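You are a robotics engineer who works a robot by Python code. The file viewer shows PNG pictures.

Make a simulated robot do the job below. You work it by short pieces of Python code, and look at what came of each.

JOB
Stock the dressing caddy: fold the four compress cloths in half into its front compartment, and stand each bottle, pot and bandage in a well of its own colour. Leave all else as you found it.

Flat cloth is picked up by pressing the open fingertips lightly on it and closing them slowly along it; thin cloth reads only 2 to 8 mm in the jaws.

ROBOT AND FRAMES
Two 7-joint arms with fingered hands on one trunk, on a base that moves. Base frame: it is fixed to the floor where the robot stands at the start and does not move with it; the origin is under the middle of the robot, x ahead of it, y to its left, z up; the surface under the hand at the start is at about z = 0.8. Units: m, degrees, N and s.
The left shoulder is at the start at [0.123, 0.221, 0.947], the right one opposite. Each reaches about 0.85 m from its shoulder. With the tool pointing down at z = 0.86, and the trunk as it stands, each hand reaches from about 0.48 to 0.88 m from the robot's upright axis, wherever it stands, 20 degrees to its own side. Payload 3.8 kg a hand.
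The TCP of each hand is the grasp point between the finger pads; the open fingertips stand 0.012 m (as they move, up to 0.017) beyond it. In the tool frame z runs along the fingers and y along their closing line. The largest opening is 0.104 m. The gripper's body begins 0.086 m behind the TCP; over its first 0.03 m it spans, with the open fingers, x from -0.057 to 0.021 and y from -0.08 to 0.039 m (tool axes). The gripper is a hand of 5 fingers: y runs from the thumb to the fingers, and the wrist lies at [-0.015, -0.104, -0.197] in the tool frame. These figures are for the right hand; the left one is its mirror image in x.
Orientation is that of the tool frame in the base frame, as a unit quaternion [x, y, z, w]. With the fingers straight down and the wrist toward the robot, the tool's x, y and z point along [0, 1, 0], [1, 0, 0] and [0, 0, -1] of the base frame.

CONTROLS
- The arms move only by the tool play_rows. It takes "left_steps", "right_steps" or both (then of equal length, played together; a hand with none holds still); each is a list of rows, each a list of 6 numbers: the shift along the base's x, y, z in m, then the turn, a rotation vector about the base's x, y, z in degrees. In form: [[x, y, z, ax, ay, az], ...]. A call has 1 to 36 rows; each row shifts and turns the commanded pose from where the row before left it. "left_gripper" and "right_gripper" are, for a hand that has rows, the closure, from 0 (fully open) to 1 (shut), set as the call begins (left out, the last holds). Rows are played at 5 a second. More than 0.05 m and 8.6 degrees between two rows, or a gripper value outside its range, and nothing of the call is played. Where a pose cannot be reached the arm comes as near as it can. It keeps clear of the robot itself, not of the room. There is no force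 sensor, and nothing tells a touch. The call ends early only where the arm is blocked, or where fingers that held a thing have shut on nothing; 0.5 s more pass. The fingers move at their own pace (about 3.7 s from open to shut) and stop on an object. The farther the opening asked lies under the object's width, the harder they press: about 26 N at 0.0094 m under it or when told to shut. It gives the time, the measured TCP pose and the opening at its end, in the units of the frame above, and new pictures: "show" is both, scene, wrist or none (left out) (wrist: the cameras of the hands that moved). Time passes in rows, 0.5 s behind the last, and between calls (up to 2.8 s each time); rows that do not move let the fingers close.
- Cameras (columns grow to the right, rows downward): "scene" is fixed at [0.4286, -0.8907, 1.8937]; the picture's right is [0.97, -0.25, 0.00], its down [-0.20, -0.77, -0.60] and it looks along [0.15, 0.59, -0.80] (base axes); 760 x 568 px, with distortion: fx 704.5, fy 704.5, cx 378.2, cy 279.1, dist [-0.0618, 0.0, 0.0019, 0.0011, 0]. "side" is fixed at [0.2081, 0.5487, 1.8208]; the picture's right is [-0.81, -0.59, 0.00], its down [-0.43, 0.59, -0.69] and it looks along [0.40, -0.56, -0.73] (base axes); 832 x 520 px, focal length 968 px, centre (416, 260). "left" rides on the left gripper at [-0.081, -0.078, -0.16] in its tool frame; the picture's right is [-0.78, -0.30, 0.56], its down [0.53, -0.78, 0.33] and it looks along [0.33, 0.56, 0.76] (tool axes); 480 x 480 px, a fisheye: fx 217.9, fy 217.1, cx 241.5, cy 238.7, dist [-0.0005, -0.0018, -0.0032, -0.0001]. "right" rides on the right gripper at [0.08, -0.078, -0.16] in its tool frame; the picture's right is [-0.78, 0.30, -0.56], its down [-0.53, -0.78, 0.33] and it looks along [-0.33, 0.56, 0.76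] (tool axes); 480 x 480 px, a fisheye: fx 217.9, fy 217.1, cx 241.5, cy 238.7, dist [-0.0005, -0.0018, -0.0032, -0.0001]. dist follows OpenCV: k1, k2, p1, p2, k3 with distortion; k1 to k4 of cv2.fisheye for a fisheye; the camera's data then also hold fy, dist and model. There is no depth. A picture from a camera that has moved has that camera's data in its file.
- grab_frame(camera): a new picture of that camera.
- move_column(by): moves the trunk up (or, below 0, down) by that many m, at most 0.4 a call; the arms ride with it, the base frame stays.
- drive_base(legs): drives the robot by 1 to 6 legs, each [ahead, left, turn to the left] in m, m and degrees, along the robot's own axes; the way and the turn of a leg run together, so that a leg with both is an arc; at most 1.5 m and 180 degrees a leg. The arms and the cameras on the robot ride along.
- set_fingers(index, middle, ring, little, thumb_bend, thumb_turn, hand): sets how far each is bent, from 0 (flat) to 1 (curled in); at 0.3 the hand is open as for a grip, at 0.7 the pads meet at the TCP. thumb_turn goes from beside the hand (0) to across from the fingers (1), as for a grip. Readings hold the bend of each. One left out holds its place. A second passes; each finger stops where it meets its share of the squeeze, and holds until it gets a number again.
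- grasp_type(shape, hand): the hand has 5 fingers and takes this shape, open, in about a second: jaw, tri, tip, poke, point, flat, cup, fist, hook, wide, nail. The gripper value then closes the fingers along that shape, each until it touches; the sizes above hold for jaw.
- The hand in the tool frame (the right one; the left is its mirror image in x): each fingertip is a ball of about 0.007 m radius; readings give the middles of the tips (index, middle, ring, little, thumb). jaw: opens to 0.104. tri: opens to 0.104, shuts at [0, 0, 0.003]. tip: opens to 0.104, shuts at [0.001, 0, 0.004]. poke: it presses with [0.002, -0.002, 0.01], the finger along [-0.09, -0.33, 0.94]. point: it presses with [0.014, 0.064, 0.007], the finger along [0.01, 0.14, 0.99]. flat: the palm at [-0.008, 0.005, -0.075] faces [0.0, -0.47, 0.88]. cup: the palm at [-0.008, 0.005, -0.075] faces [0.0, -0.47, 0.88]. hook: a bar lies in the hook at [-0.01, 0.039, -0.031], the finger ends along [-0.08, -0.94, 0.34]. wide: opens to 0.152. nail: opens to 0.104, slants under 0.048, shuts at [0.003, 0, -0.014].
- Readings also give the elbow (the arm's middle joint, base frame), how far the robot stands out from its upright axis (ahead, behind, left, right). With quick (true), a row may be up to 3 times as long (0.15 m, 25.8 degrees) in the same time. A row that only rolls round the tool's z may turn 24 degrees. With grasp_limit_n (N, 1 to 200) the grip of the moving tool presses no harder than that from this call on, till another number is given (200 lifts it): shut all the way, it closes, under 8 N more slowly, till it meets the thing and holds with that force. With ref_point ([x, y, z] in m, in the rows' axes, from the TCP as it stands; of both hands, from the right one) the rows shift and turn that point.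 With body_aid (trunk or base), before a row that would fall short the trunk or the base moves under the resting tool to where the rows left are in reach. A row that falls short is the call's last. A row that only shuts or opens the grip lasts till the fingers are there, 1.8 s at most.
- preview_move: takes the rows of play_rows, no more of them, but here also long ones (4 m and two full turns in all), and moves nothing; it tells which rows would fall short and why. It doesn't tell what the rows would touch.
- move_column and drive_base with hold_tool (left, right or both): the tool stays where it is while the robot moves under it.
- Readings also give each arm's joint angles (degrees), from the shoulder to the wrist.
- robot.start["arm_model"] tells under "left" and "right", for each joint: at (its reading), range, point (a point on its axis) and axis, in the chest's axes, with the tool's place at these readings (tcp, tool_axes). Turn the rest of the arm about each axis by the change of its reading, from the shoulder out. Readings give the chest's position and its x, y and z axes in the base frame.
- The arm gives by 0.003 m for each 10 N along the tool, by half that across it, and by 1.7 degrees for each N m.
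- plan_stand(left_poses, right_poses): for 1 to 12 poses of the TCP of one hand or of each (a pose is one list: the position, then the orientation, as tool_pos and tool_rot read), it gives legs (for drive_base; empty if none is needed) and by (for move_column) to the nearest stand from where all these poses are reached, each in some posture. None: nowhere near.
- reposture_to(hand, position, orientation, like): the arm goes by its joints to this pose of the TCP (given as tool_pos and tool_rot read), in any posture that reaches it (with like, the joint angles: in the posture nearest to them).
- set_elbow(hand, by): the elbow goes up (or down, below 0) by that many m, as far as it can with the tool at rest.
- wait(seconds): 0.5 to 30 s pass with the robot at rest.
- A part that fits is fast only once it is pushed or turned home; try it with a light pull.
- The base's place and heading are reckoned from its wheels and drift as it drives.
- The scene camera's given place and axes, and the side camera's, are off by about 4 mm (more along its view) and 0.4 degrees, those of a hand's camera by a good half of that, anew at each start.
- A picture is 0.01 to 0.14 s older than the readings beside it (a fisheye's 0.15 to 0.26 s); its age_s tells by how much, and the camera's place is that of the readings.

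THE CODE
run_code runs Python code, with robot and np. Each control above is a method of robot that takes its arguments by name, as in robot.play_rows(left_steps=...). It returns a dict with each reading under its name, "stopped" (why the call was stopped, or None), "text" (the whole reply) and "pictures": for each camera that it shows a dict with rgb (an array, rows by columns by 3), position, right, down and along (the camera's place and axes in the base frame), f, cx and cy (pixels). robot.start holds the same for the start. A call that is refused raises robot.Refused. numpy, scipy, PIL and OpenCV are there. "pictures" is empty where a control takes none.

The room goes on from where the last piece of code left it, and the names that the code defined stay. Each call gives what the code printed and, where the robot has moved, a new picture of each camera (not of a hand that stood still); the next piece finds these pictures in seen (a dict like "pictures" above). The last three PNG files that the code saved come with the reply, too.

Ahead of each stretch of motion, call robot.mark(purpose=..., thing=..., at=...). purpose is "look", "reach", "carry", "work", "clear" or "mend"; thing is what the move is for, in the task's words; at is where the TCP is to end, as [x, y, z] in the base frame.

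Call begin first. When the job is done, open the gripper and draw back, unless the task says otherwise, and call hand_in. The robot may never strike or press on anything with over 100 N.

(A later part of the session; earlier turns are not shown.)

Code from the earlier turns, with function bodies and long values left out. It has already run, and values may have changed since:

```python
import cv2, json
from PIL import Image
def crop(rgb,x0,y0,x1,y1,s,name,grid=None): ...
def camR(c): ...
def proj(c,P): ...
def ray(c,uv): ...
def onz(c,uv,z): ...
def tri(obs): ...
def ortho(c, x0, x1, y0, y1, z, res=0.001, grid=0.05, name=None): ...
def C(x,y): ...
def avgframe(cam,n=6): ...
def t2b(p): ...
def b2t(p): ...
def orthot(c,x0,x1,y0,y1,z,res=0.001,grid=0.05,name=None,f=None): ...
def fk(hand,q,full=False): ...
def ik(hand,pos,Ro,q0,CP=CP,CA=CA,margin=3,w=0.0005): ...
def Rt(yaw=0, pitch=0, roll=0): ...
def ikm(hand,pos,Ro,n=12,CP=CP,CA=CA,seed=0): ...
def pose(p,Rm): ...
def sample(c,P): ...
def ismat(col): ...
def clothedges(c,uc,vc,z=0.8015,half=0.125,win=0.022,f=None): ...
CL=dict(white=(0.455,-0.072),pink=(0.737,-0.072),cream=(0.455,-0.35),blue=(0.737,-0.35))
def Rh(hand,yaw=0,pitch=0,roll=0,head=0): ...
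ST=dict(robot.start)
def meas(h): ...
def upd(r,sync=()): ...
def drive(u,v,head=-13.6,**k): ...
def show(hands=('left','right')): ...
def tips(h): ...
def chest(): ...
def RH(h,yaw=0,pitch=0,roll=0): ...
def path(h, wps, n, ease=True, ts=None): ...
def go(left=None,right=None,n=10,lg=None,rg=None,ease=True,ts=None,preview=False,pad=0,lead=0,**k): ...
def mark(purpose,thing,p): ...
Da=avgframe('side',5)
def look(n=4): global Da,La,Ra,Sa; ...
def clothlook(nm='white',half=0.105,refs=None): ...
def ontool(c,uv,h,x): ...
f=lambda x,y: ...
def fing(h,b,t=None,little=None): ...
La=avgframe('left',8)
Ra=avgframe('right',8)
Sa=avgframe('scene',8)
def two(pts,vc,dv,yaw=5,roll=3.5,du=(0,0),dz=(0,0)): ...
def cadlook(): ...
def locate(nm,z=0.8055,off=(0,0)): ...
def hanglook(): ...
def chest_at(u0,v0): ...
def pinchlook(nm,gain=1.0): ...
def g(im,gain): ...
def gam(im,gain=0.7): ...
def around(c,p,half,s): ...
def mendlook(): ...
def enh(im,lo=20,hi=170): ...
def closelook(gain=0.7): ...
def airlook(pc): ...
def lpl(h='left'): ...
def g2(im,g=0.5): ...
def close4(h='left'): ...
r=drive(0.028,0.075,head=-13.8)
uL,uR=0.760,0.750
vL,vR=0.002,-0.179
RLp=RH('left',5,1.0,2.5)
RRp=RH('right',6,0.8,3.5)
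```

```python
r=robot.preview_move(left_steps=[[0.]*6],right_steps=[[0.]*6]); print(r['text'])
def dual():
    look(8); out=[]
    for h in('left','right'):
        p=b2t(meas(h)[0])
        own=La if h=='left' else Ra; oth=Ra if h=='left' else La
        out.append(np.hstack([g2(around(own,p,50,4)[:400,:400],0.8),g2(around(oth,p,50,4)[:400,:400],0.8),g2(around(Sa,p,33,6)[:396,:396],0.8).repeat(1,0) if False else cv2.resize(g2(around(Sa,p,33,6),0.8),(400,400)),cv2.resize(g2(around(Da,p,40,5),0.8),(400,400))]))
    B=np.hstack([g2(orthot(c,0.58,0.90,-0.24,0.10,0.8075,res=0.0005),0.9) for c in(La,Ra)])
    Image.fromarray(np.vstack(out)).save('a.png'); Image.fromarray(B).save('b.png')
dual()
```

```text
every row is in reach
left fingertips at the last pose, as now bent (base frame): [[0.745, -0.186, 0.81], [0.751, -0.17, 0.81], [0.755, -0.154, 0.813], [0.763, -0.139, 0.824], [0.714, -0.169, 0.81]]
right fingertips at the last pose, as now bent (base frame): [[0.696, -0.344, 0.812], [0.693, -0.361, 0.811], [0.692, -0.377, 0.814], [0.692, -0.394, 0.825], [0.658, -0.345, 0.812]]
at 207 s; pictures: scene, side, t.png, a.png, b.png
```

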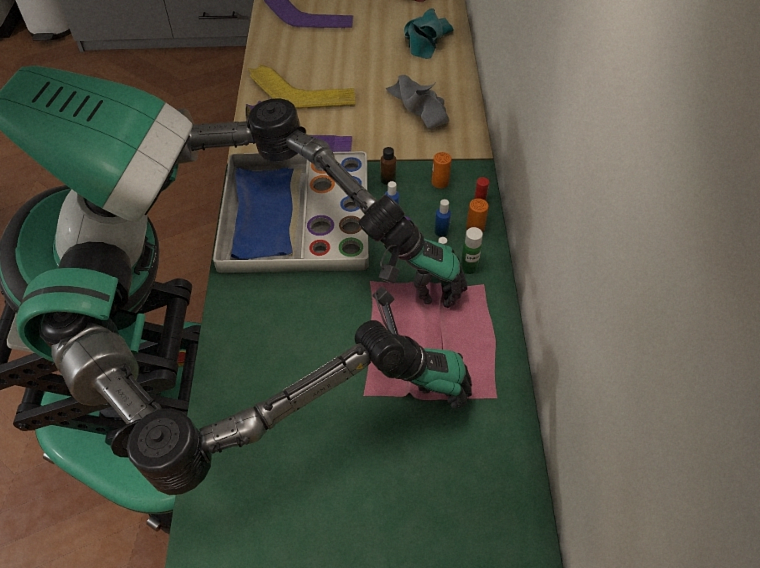

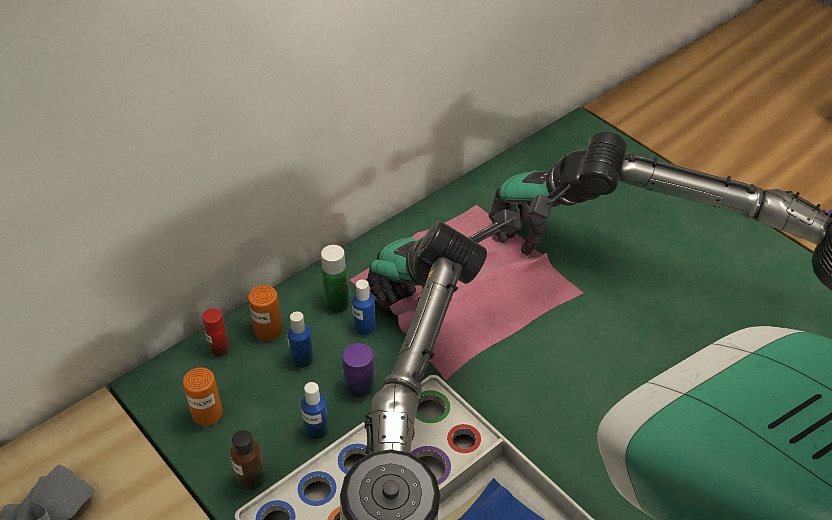

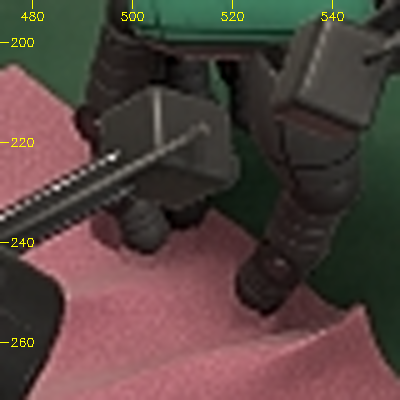

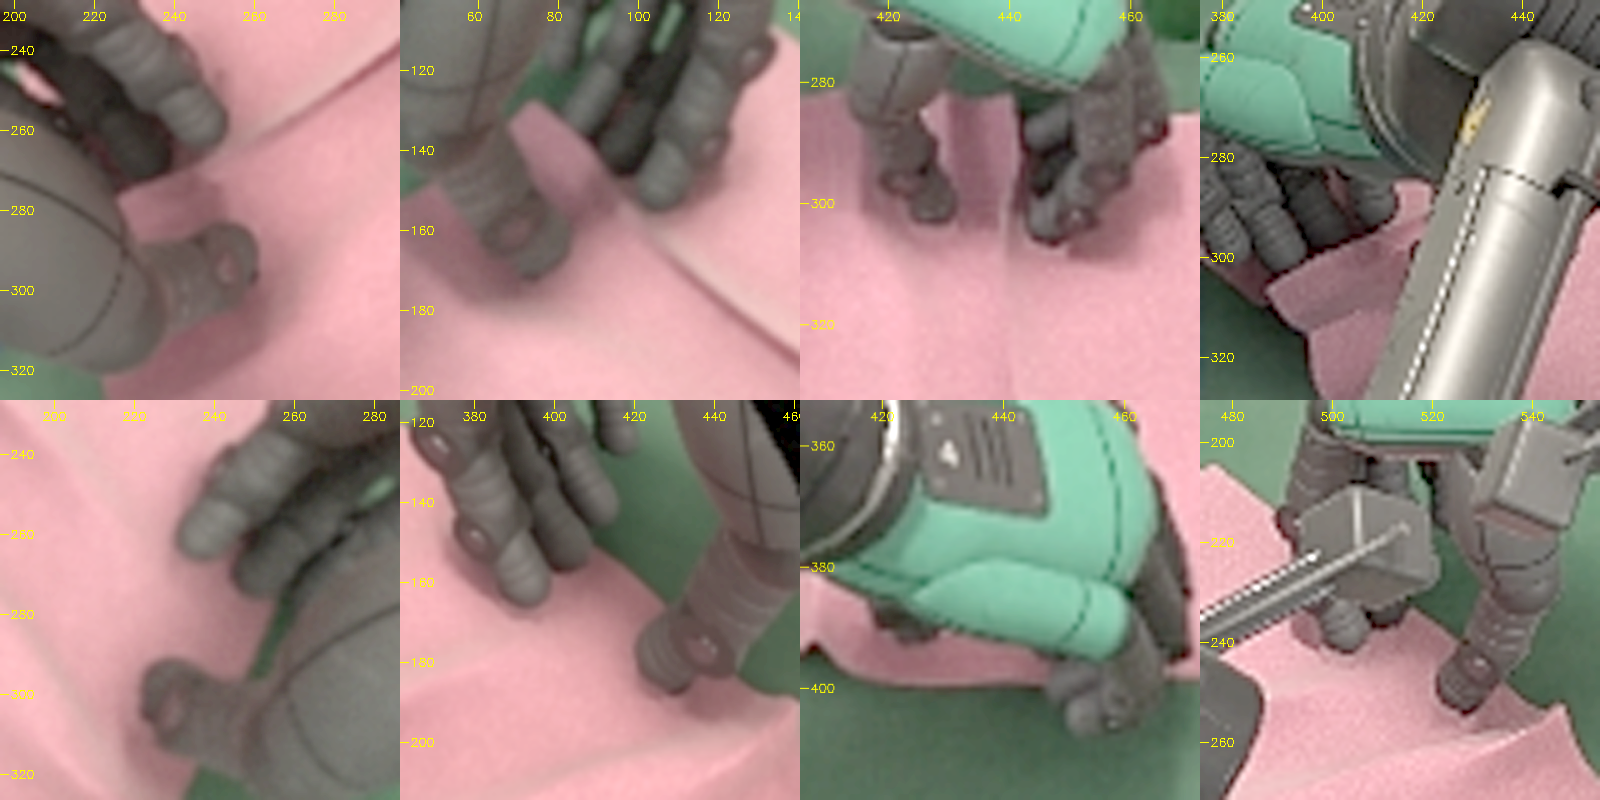

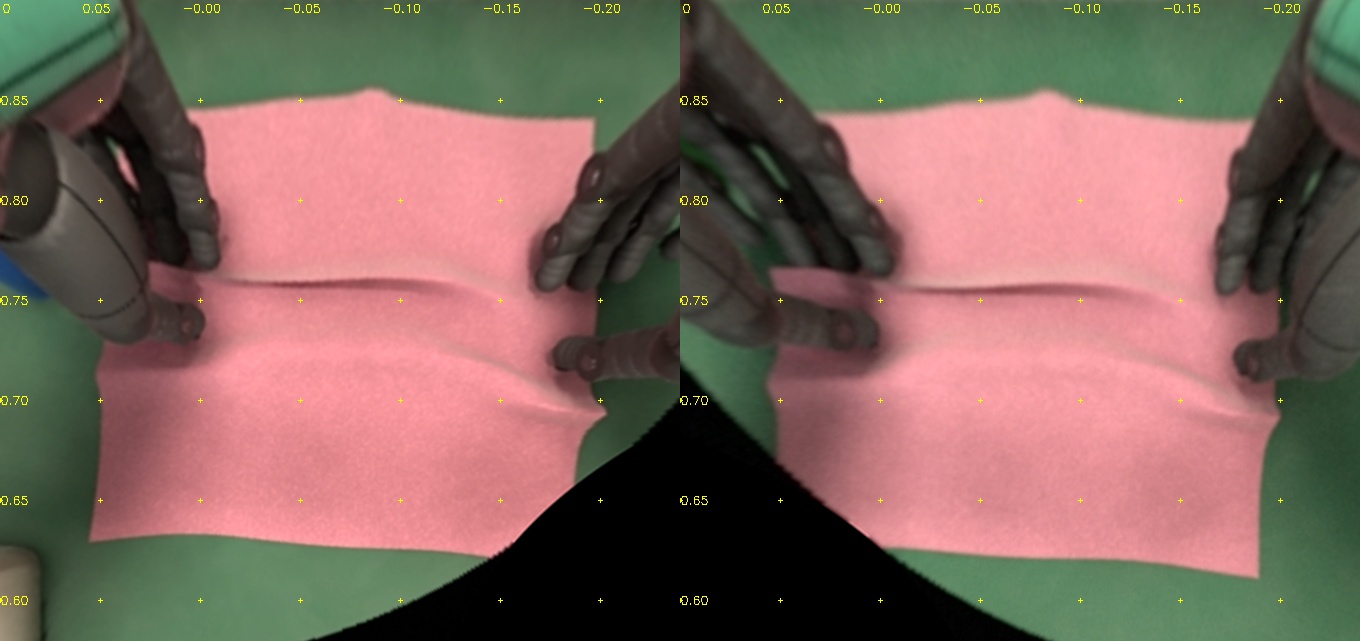

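```python
fing('left',0.725)
RRq=RH('right',6,2.3,3.5)
go(right=[([0.732,vR,0.8142],RRq)],n=3,rg=0.62,ease=False)
show(); print(tips('left').round(4).tolist());print(tips('right').round(4).tolist())
dual()
```

```text
left 0.725 [0.7, 0.72, 0.72, 0.7, 0.7, 1.0] w 0.0 err [0.1 0.1 0.7] [[0.0078, 0.002], [0.0043, 0.0012], [-0.0059, 0.0031]]
left t-pos [0.7496 0.0015 0.8145] err mm [-0.4 -0.5  0.3] rot err [ 0.04 -0.07 -0.18] w 0.0 bend [0.7, 0.72, 0.72, 0.7, 0.71, 1.0] q [119.3, 5.3, -88.3, 63.0, 64.3, -70.5, 57.6]
right t-pos [ 0.7312 -0.179   0.8169] err mm [-0.8  0.   2.7] rot err [-0.08 -0.09  0.06] w 0.0397 bend [0.58, 0.5, 0.56, 0.56, 0.57, 1.0] q [122.7, 57.5, -92.7, 91.1, 78.0, -59.1, 32.8]
[[0.7574, -0.0053, 0.8123], [0.7548, 0.0111, 0.8129], [0.7552, 0.0265, 0.817], [0.7637, 0.0429, 0.8244], [0.7438, 0.0011, 0.8122]]
[[0.7526, -0.1707, 0.8145], [0.7654, -0.1861, 0.8132], [0.7588, -0.2031, 0.816], [0.7618, -0.2195, 0.8275], [0.7087, -0.1809, 0.8139]]
at 210 s; pictures: scene, right, left, side, t.png, a.png, b.png
```

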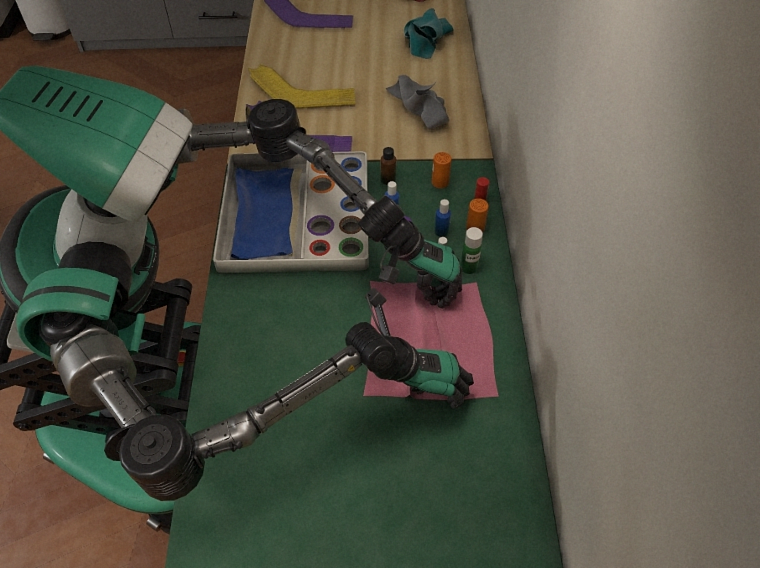

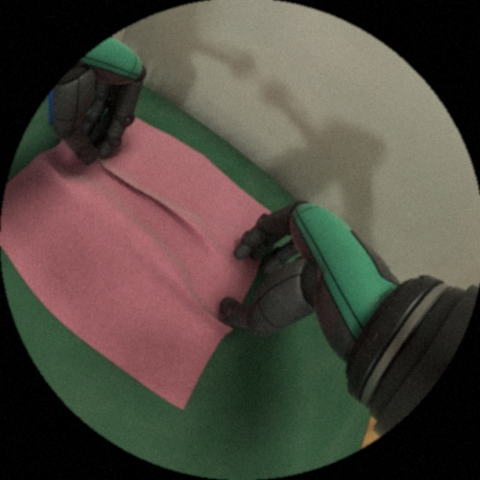

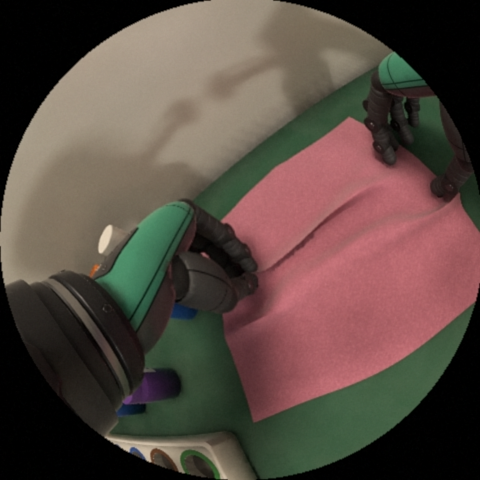

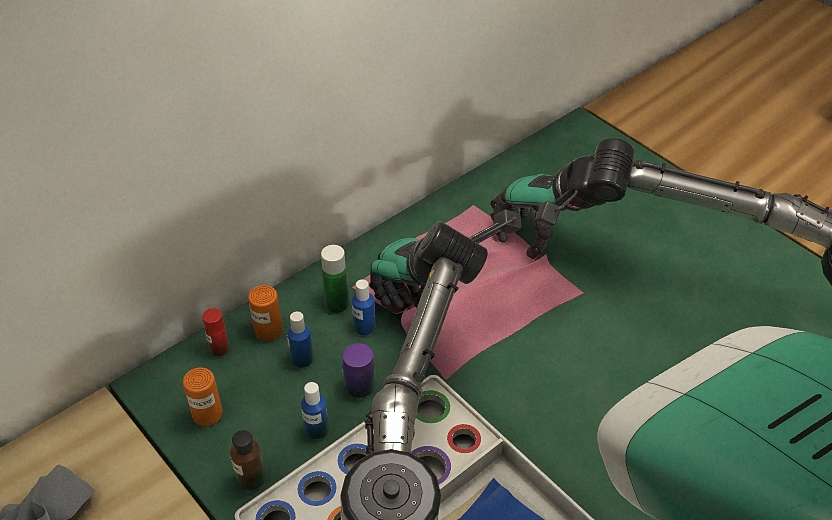

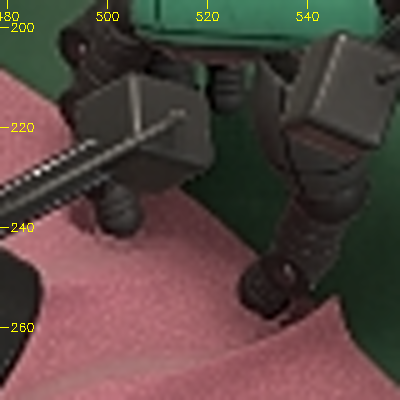

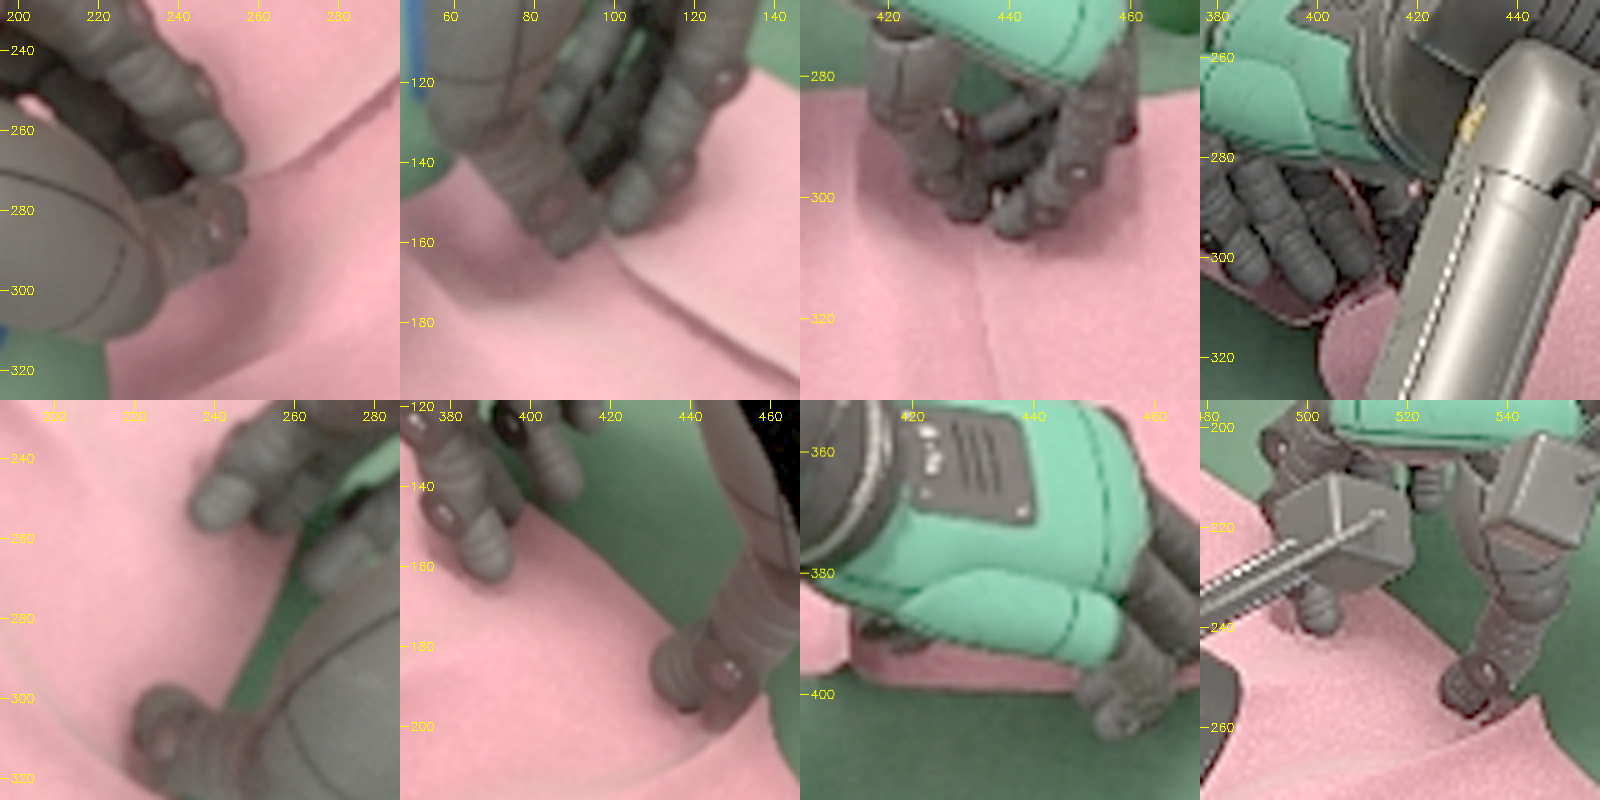

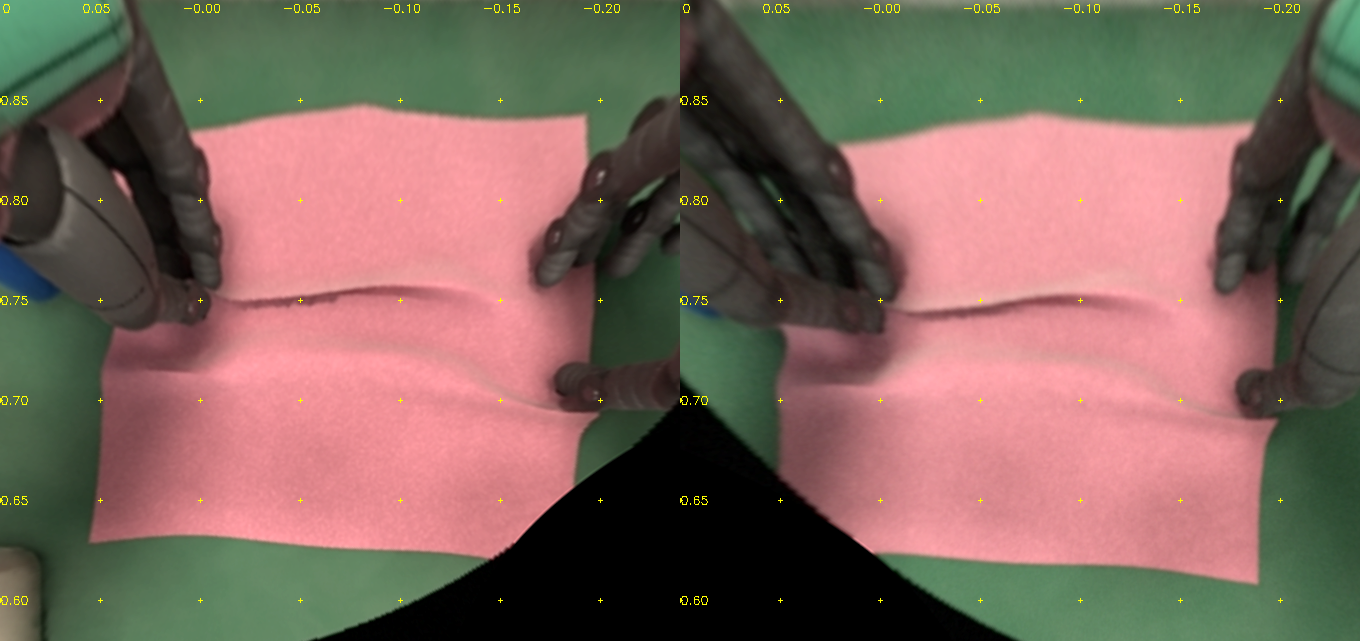

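```python
print(ST['right_fingertips'])
fing('right',0.68,t=0.59)
print(tips('right').round(4).tolist())
dual()
```

```text
[[0.0058, 0.0221, 0.0037], [-0.011, 0.0331, 0.0044], [-0.027, 0.0248, 0.0003], [-0.0429, 0.0266, -0.0121], [0.0004, -0.0227, 0.0021]]
right 0.68 [0.68, 0.6, 0.68, 0.67, 0.59, 1.0] w 0.0177 err [1.9 0.7 4.5] [[0.0097, 0.0046], [0.0181, 0.0063], [-0.0231, 0.0033]]
[[0.7431, -0.1712, 0.815], [0.7534, -0.1866, 0.8129], [0.7468, -0.204, 0.8172], [0.7499, -0.2207, 0.8291], [0.7112, -0.1809, 0.814]]
at 212 s; pictures: scene, right, side, t.png, a.png, b.png
```

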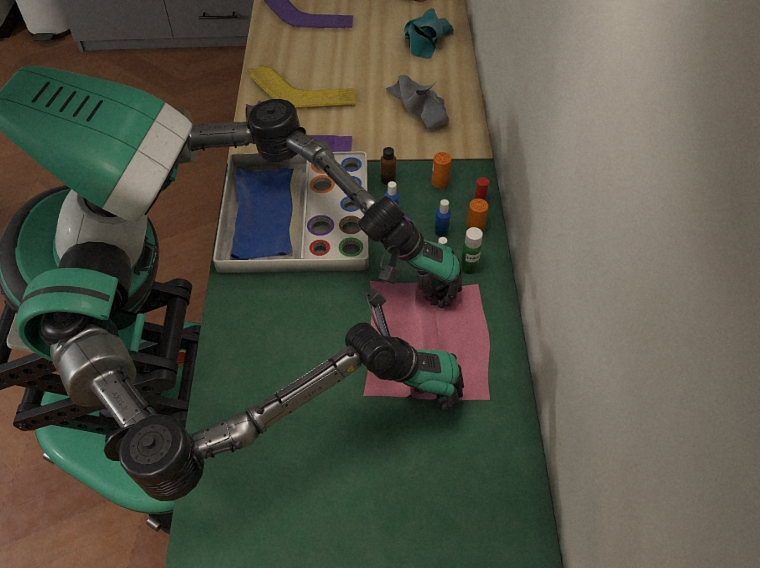

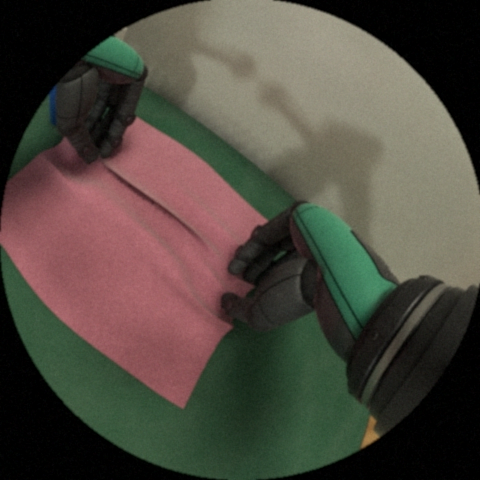

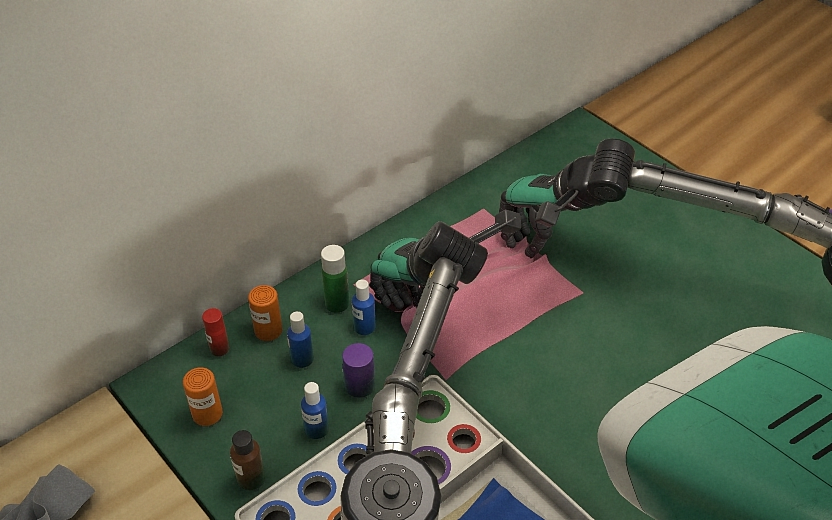

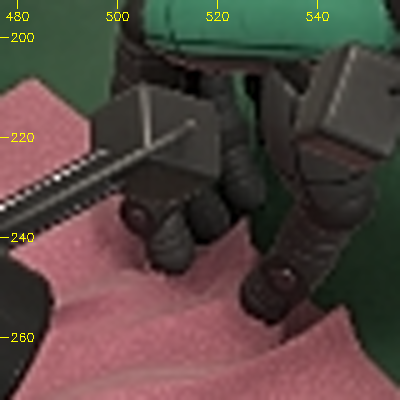

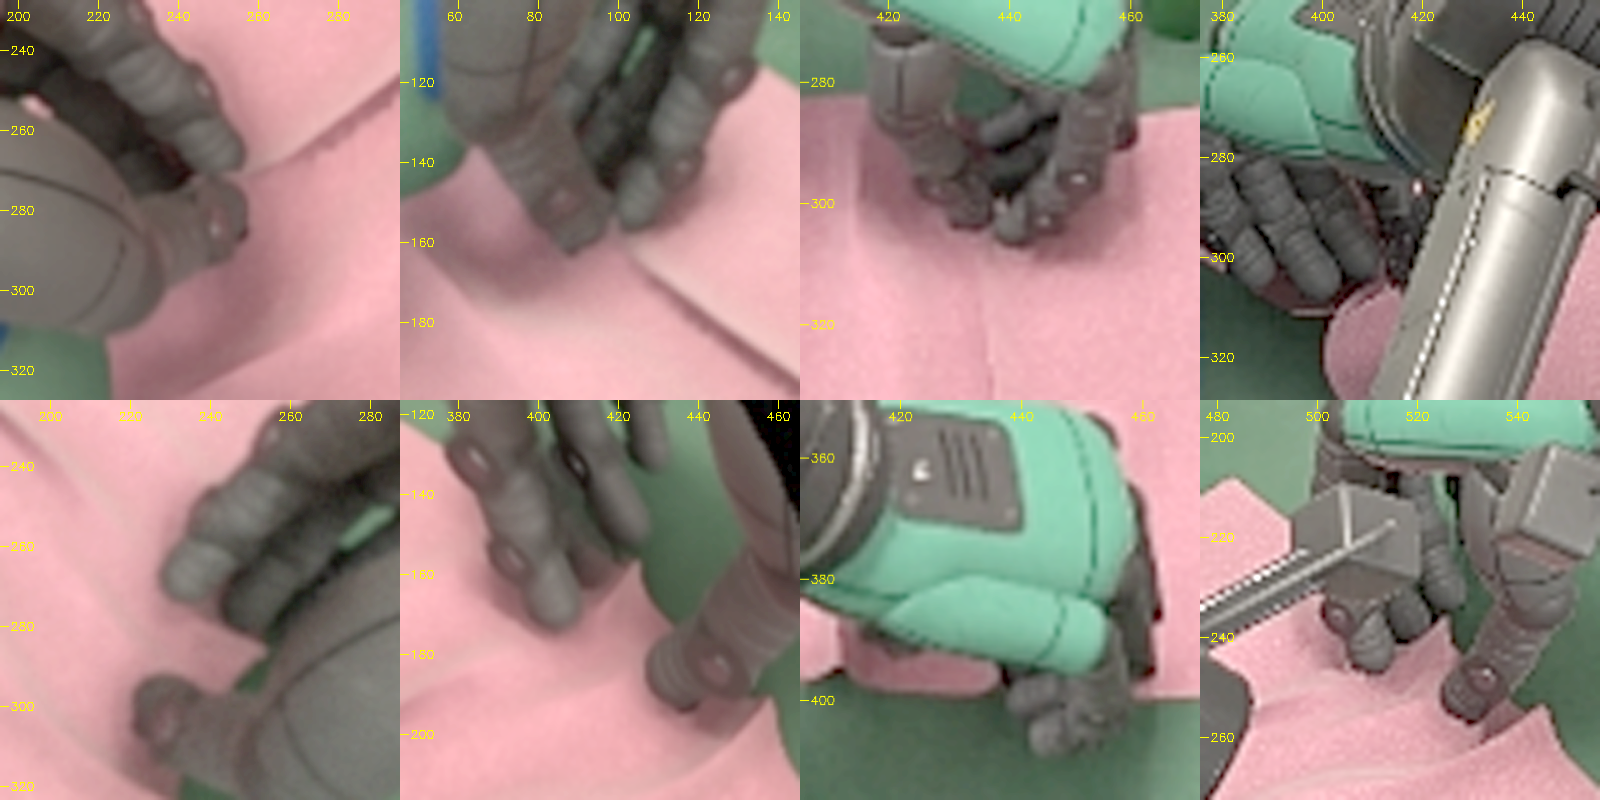

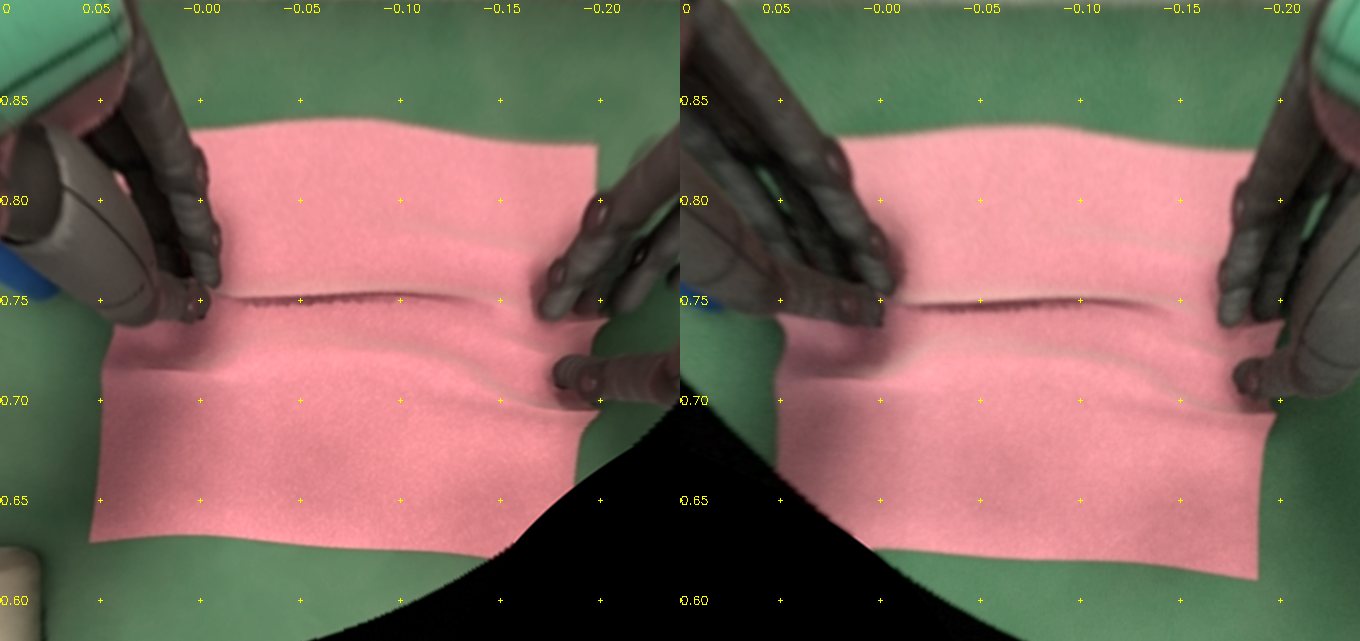

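```python
A=g2(crop(Da['rgb'],470,195,600,305,8,'t.png'),0.8)
B=g2(crop(La['rgb'],335,105,480,245,6,'t.png'),0.8)
C=g2(crop(Sa['rgb'],355,270,505,410,7,'t.png'),0.8)
def axes(im,x0,y0,s):
    im=im.copy()
    for x in range((x0//10+1)*10,x0+im.shape[1]//s,10): cv2.putText(im,str(x),(int((x-x0+0.5)*s)-12,12),0,0.4,(0,0,255),1); cv2.line(im,(int((x-x0+0.5)*s),14),(int((x-x0+0.5)*s),22),(0,0,255),1)
    for y in range((y0//10+1)*10,y0+im.shape[0]//s,10): cv2.putText(im,str(y),(0,int((y-y0+0.5)*s)+4),0,0.4,(0,0,255),1); cv2.line(im,(26,int((y-y0+0.5)*s)),(34,int((y-y0+0.5)*s)),(0,0,255),1)
    return im
Image.fromarray(axes(A,470,195,8)).save('a.png');Image.fromarray(axes(B,335,105,6)).save('b.png');Image.fromarray(axes(C,355,270,7)).save('c.png')
```

```text
at 212 s; pictures: a.png, b.png, c.png
```

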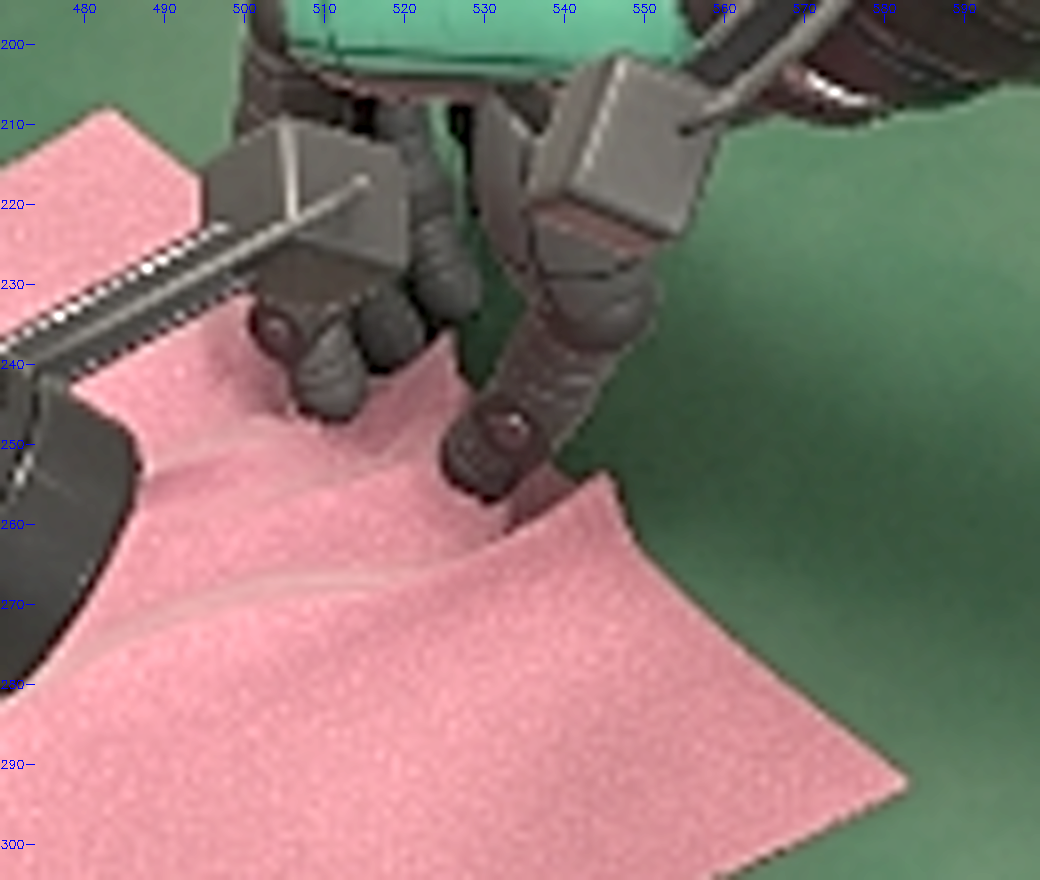

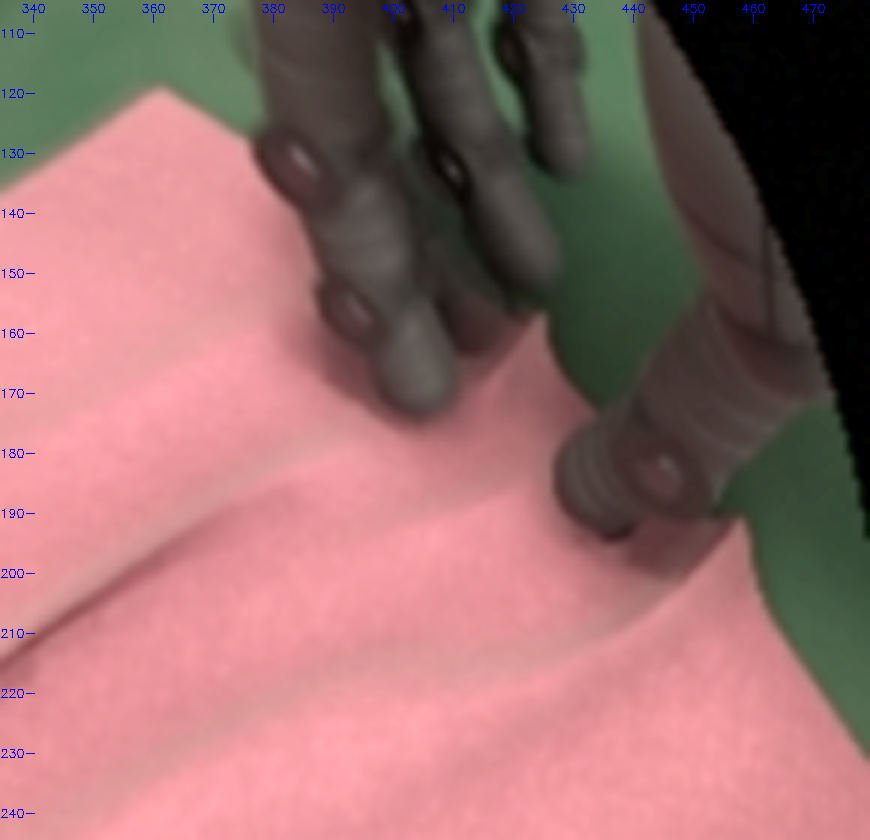

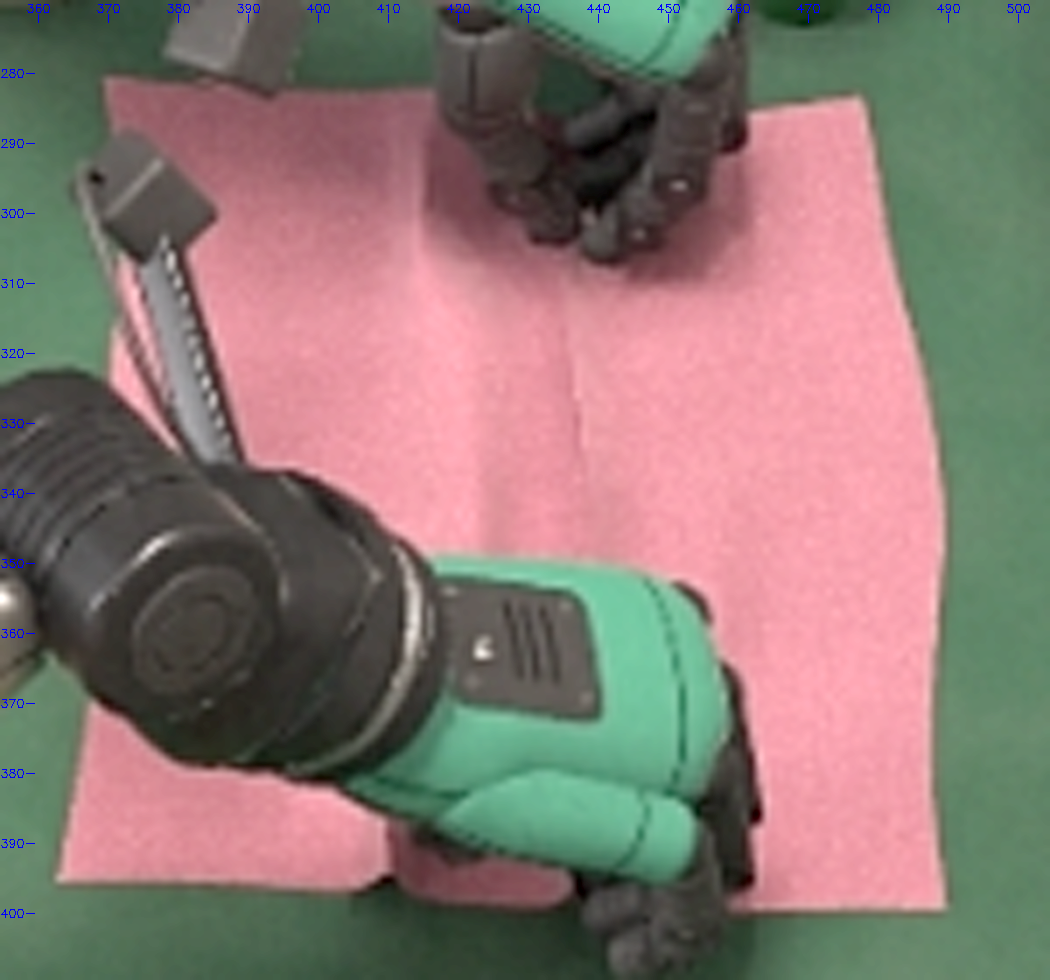

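```python
def onu(c,px,u):
    a=b2t(onz(c,px,0.8)[0]); b=b2t(onz(c,px,1.0)[0]); t=(u-a[0])/(b[0]-a[0]); return (a+t*(b-a)).round(4)
for px in((557,413),(559,378)):
    for u in(0.474,0.484,0.494): print(px,onu(Da,px,u))
for nm,obs in dict(far=[(Da,(483,207.7)),(Sa,(489.7,399.6))],r2=[(Da,(525.3,235.8)),(La,(425.5,156.3))],r1=[(Da,(545.3,253.4)),(La,(458.3,190.5))],r1s=[(Da,(545.3,253.4)),(Sa,(410,394.5))],near=[(Da,(583.3,292.4)),(Sa,(362.4,395.5))],farL=[(Da,(483,207.7)),(La,(361.3,118.5))]).items():
    P,e=tri(obs); print(nm,b2t(P).round(4),e)
```

```text
(557, 413) [0.474  0.0126 0.8315]
(557, 413) [ 0.484  -0.0016  0.8068]
(557, 413) [ 0.494  -0.0158  0.7821]
(559, 378) [0.474  0.0214 0.9109]
(559, 378) [0.484  0.0074 0.8882]
(559, 378) [ 0.494  -0.0066  0.8655]
far [ 0.8251 -0.1956  0.7947] [-0.3 -0.2 -0.4  0.2]
r2 [ 0.7502 -0.219   0.7841] [ 2.3 -4.2 -1.9  3.2]
r1 [ 0.6976 -0.2071  0.7938] [ 2.5 -3.5 -2.1  2.2]
r1s [ 0.6873 -0.1896  0.8064] [ 0.1  0.   0.1 -0.1]
near [ 0.6055 -0.1844  0.795 ] [ 0.4  0.2  0.5 -0.2]
farL [ 0.7903 -0.1656  0.8447] [ 2.7 -3.3 -1.5  2.4]
at 212 s; pictures: none, as the robot has not moved
```

```python
RRq=RH('right',6,2.8,3.5)
go(right=[([0.731,vR,0.8154],RRq)],n=1,ease=False)
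fing('right',0.70,t=0.62)
print(tips('right').round(4).tolist())
def rdual():
    look(8); p=b2t(meas('right')[0])
    A=np.hstack([g2(around(Ra,p,40,7)[:560,:560],0.8),g2(around(La,p,40,7)[:560,:560],0.8),g2(around(Da,p,35,8)[:560,:560],0.8)])
    B=np.hstack([g2(orthot(c,0.58,0.90,-0.24,0.10,0.8075,res=0.0005),0.9) for c in(La,Ra)])
    Image.fromarray(A).save('a.png'); Image.fromarray(B).save('b.png')
rdual()
```

```text
right 0.7 [0.7, 0.69, 0.7, 0.7, 0.61, 1.0] w 0.0119 err [-0.1 -0.1  2.1] [[0.0068, 0.0037], [0.0085, 0.004], [-0.0192, 0.003]]
[[0.7372, -0.1721, 0.8145], [0.7408, -0.1894, 0.8132], [0.7414, -0.205, 0.8161], [0.7438, -0.2216, 0.8267], [0.7119, -0.1801, 0.8136]]
at 214 s; pictures: scene, right, side, t.png, a.png, b.png
```

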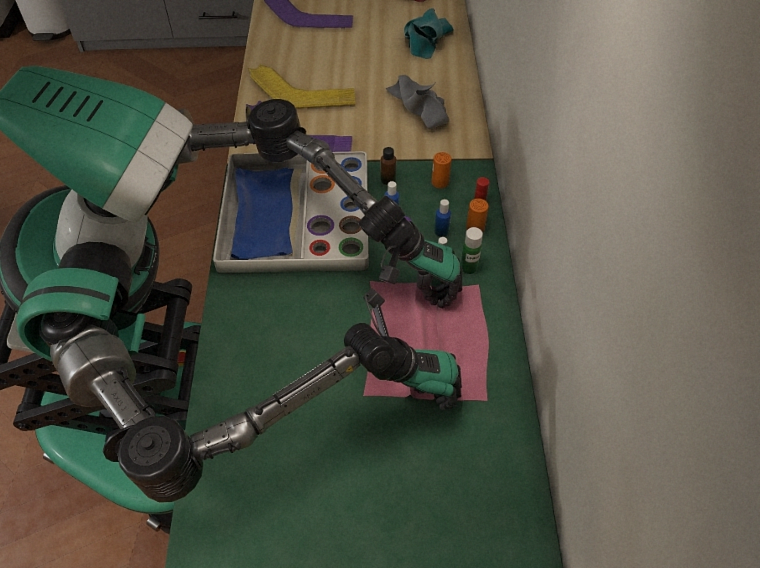

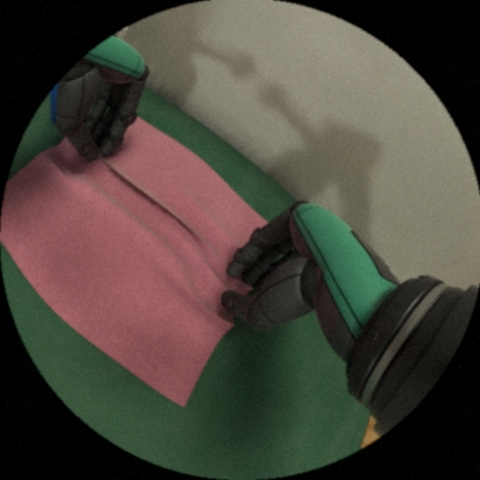

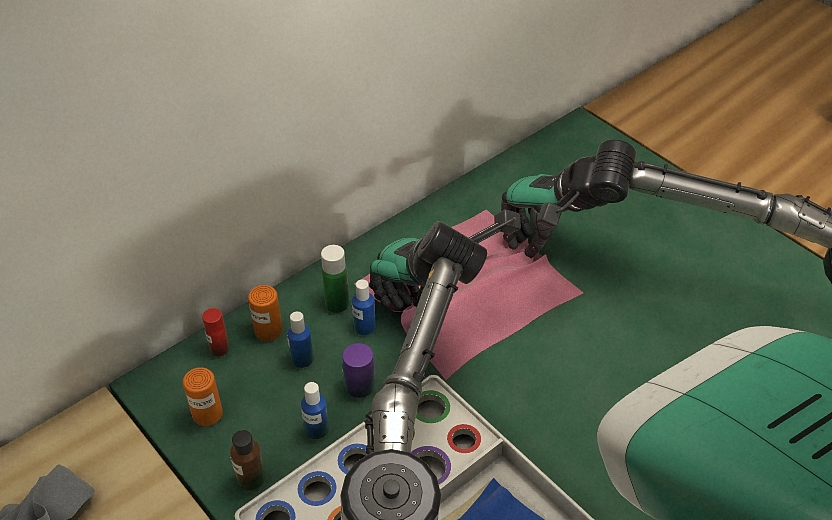

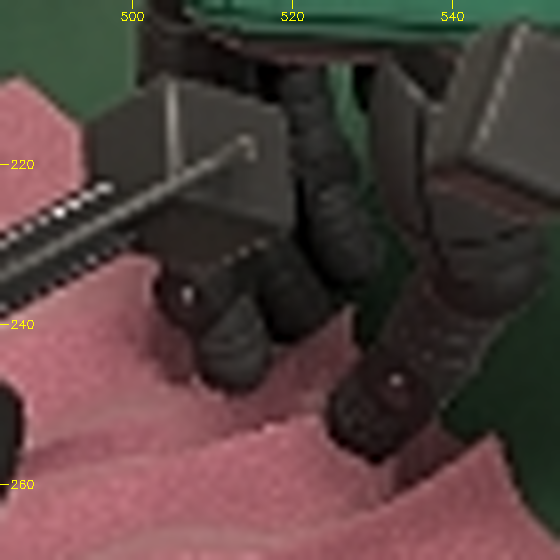

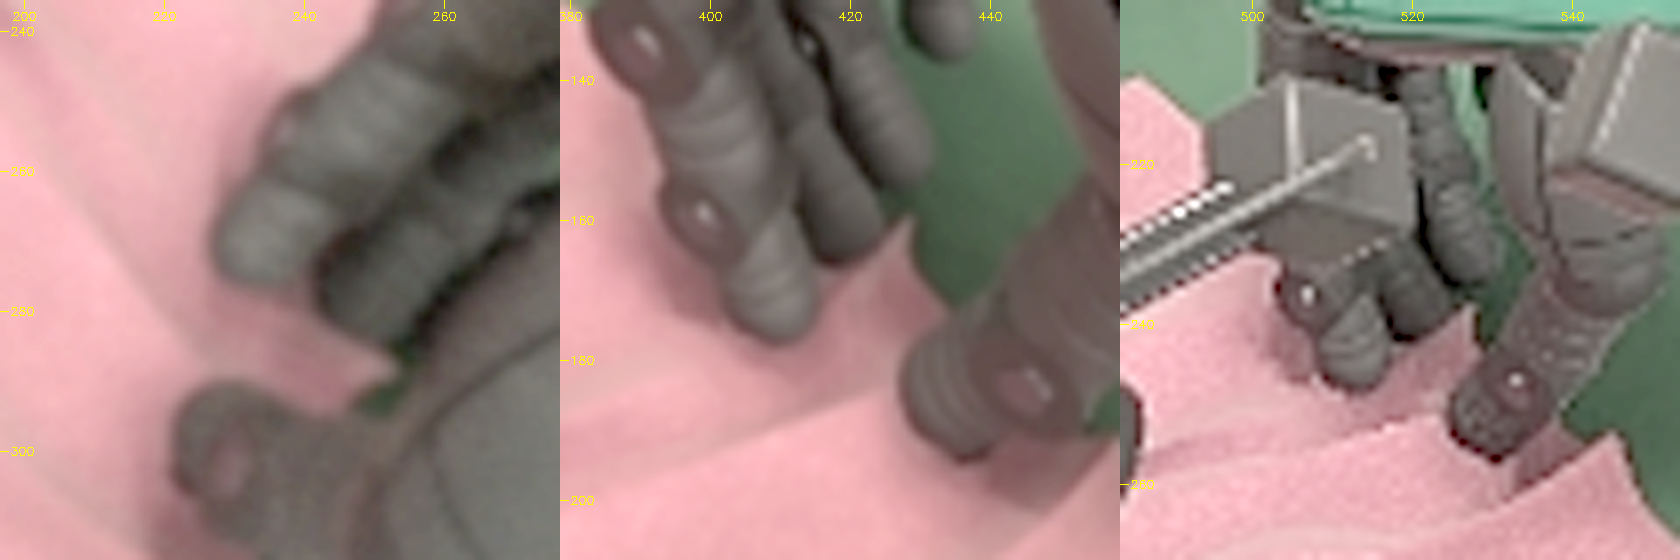

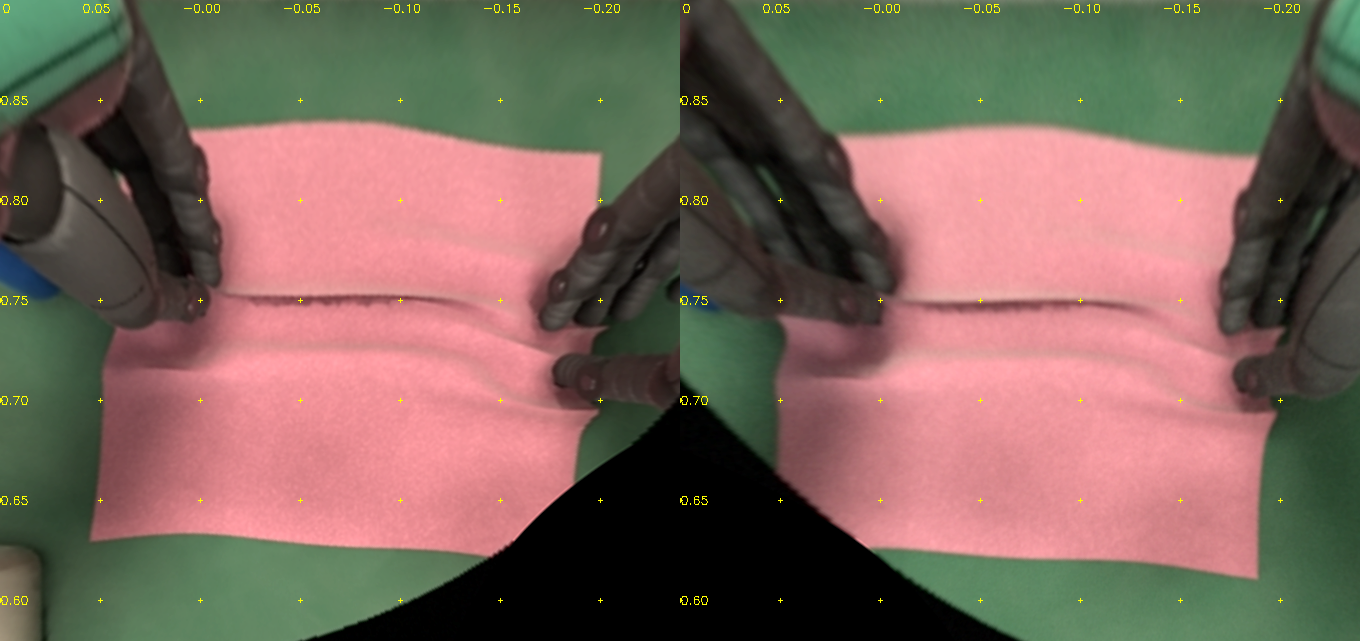

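```python
fing('right',0.725)
print(tips('right').round(4).tolist())
rdual()
```

```text
right 0.725 [0.71, 0.71, 0.72, 0.7, 0.69, 1.0] w 0.0009 err [-0.6  0.1  2.3] [[0.0043, 0.0022], [0.0055, 0.0018], [-0.011, 0.0028]]
[[0.7341, -0.1721, 0.8161], [0.7371, -0.1888, 0.8155], [0.7362, -0.206, 0.8191], [0.7433, -0.2214, 0.8269], [0.7194, -0.1777, 0.8145]]
at 215 s; pictures: scene, right, side, t.png, a.png, b.png
```

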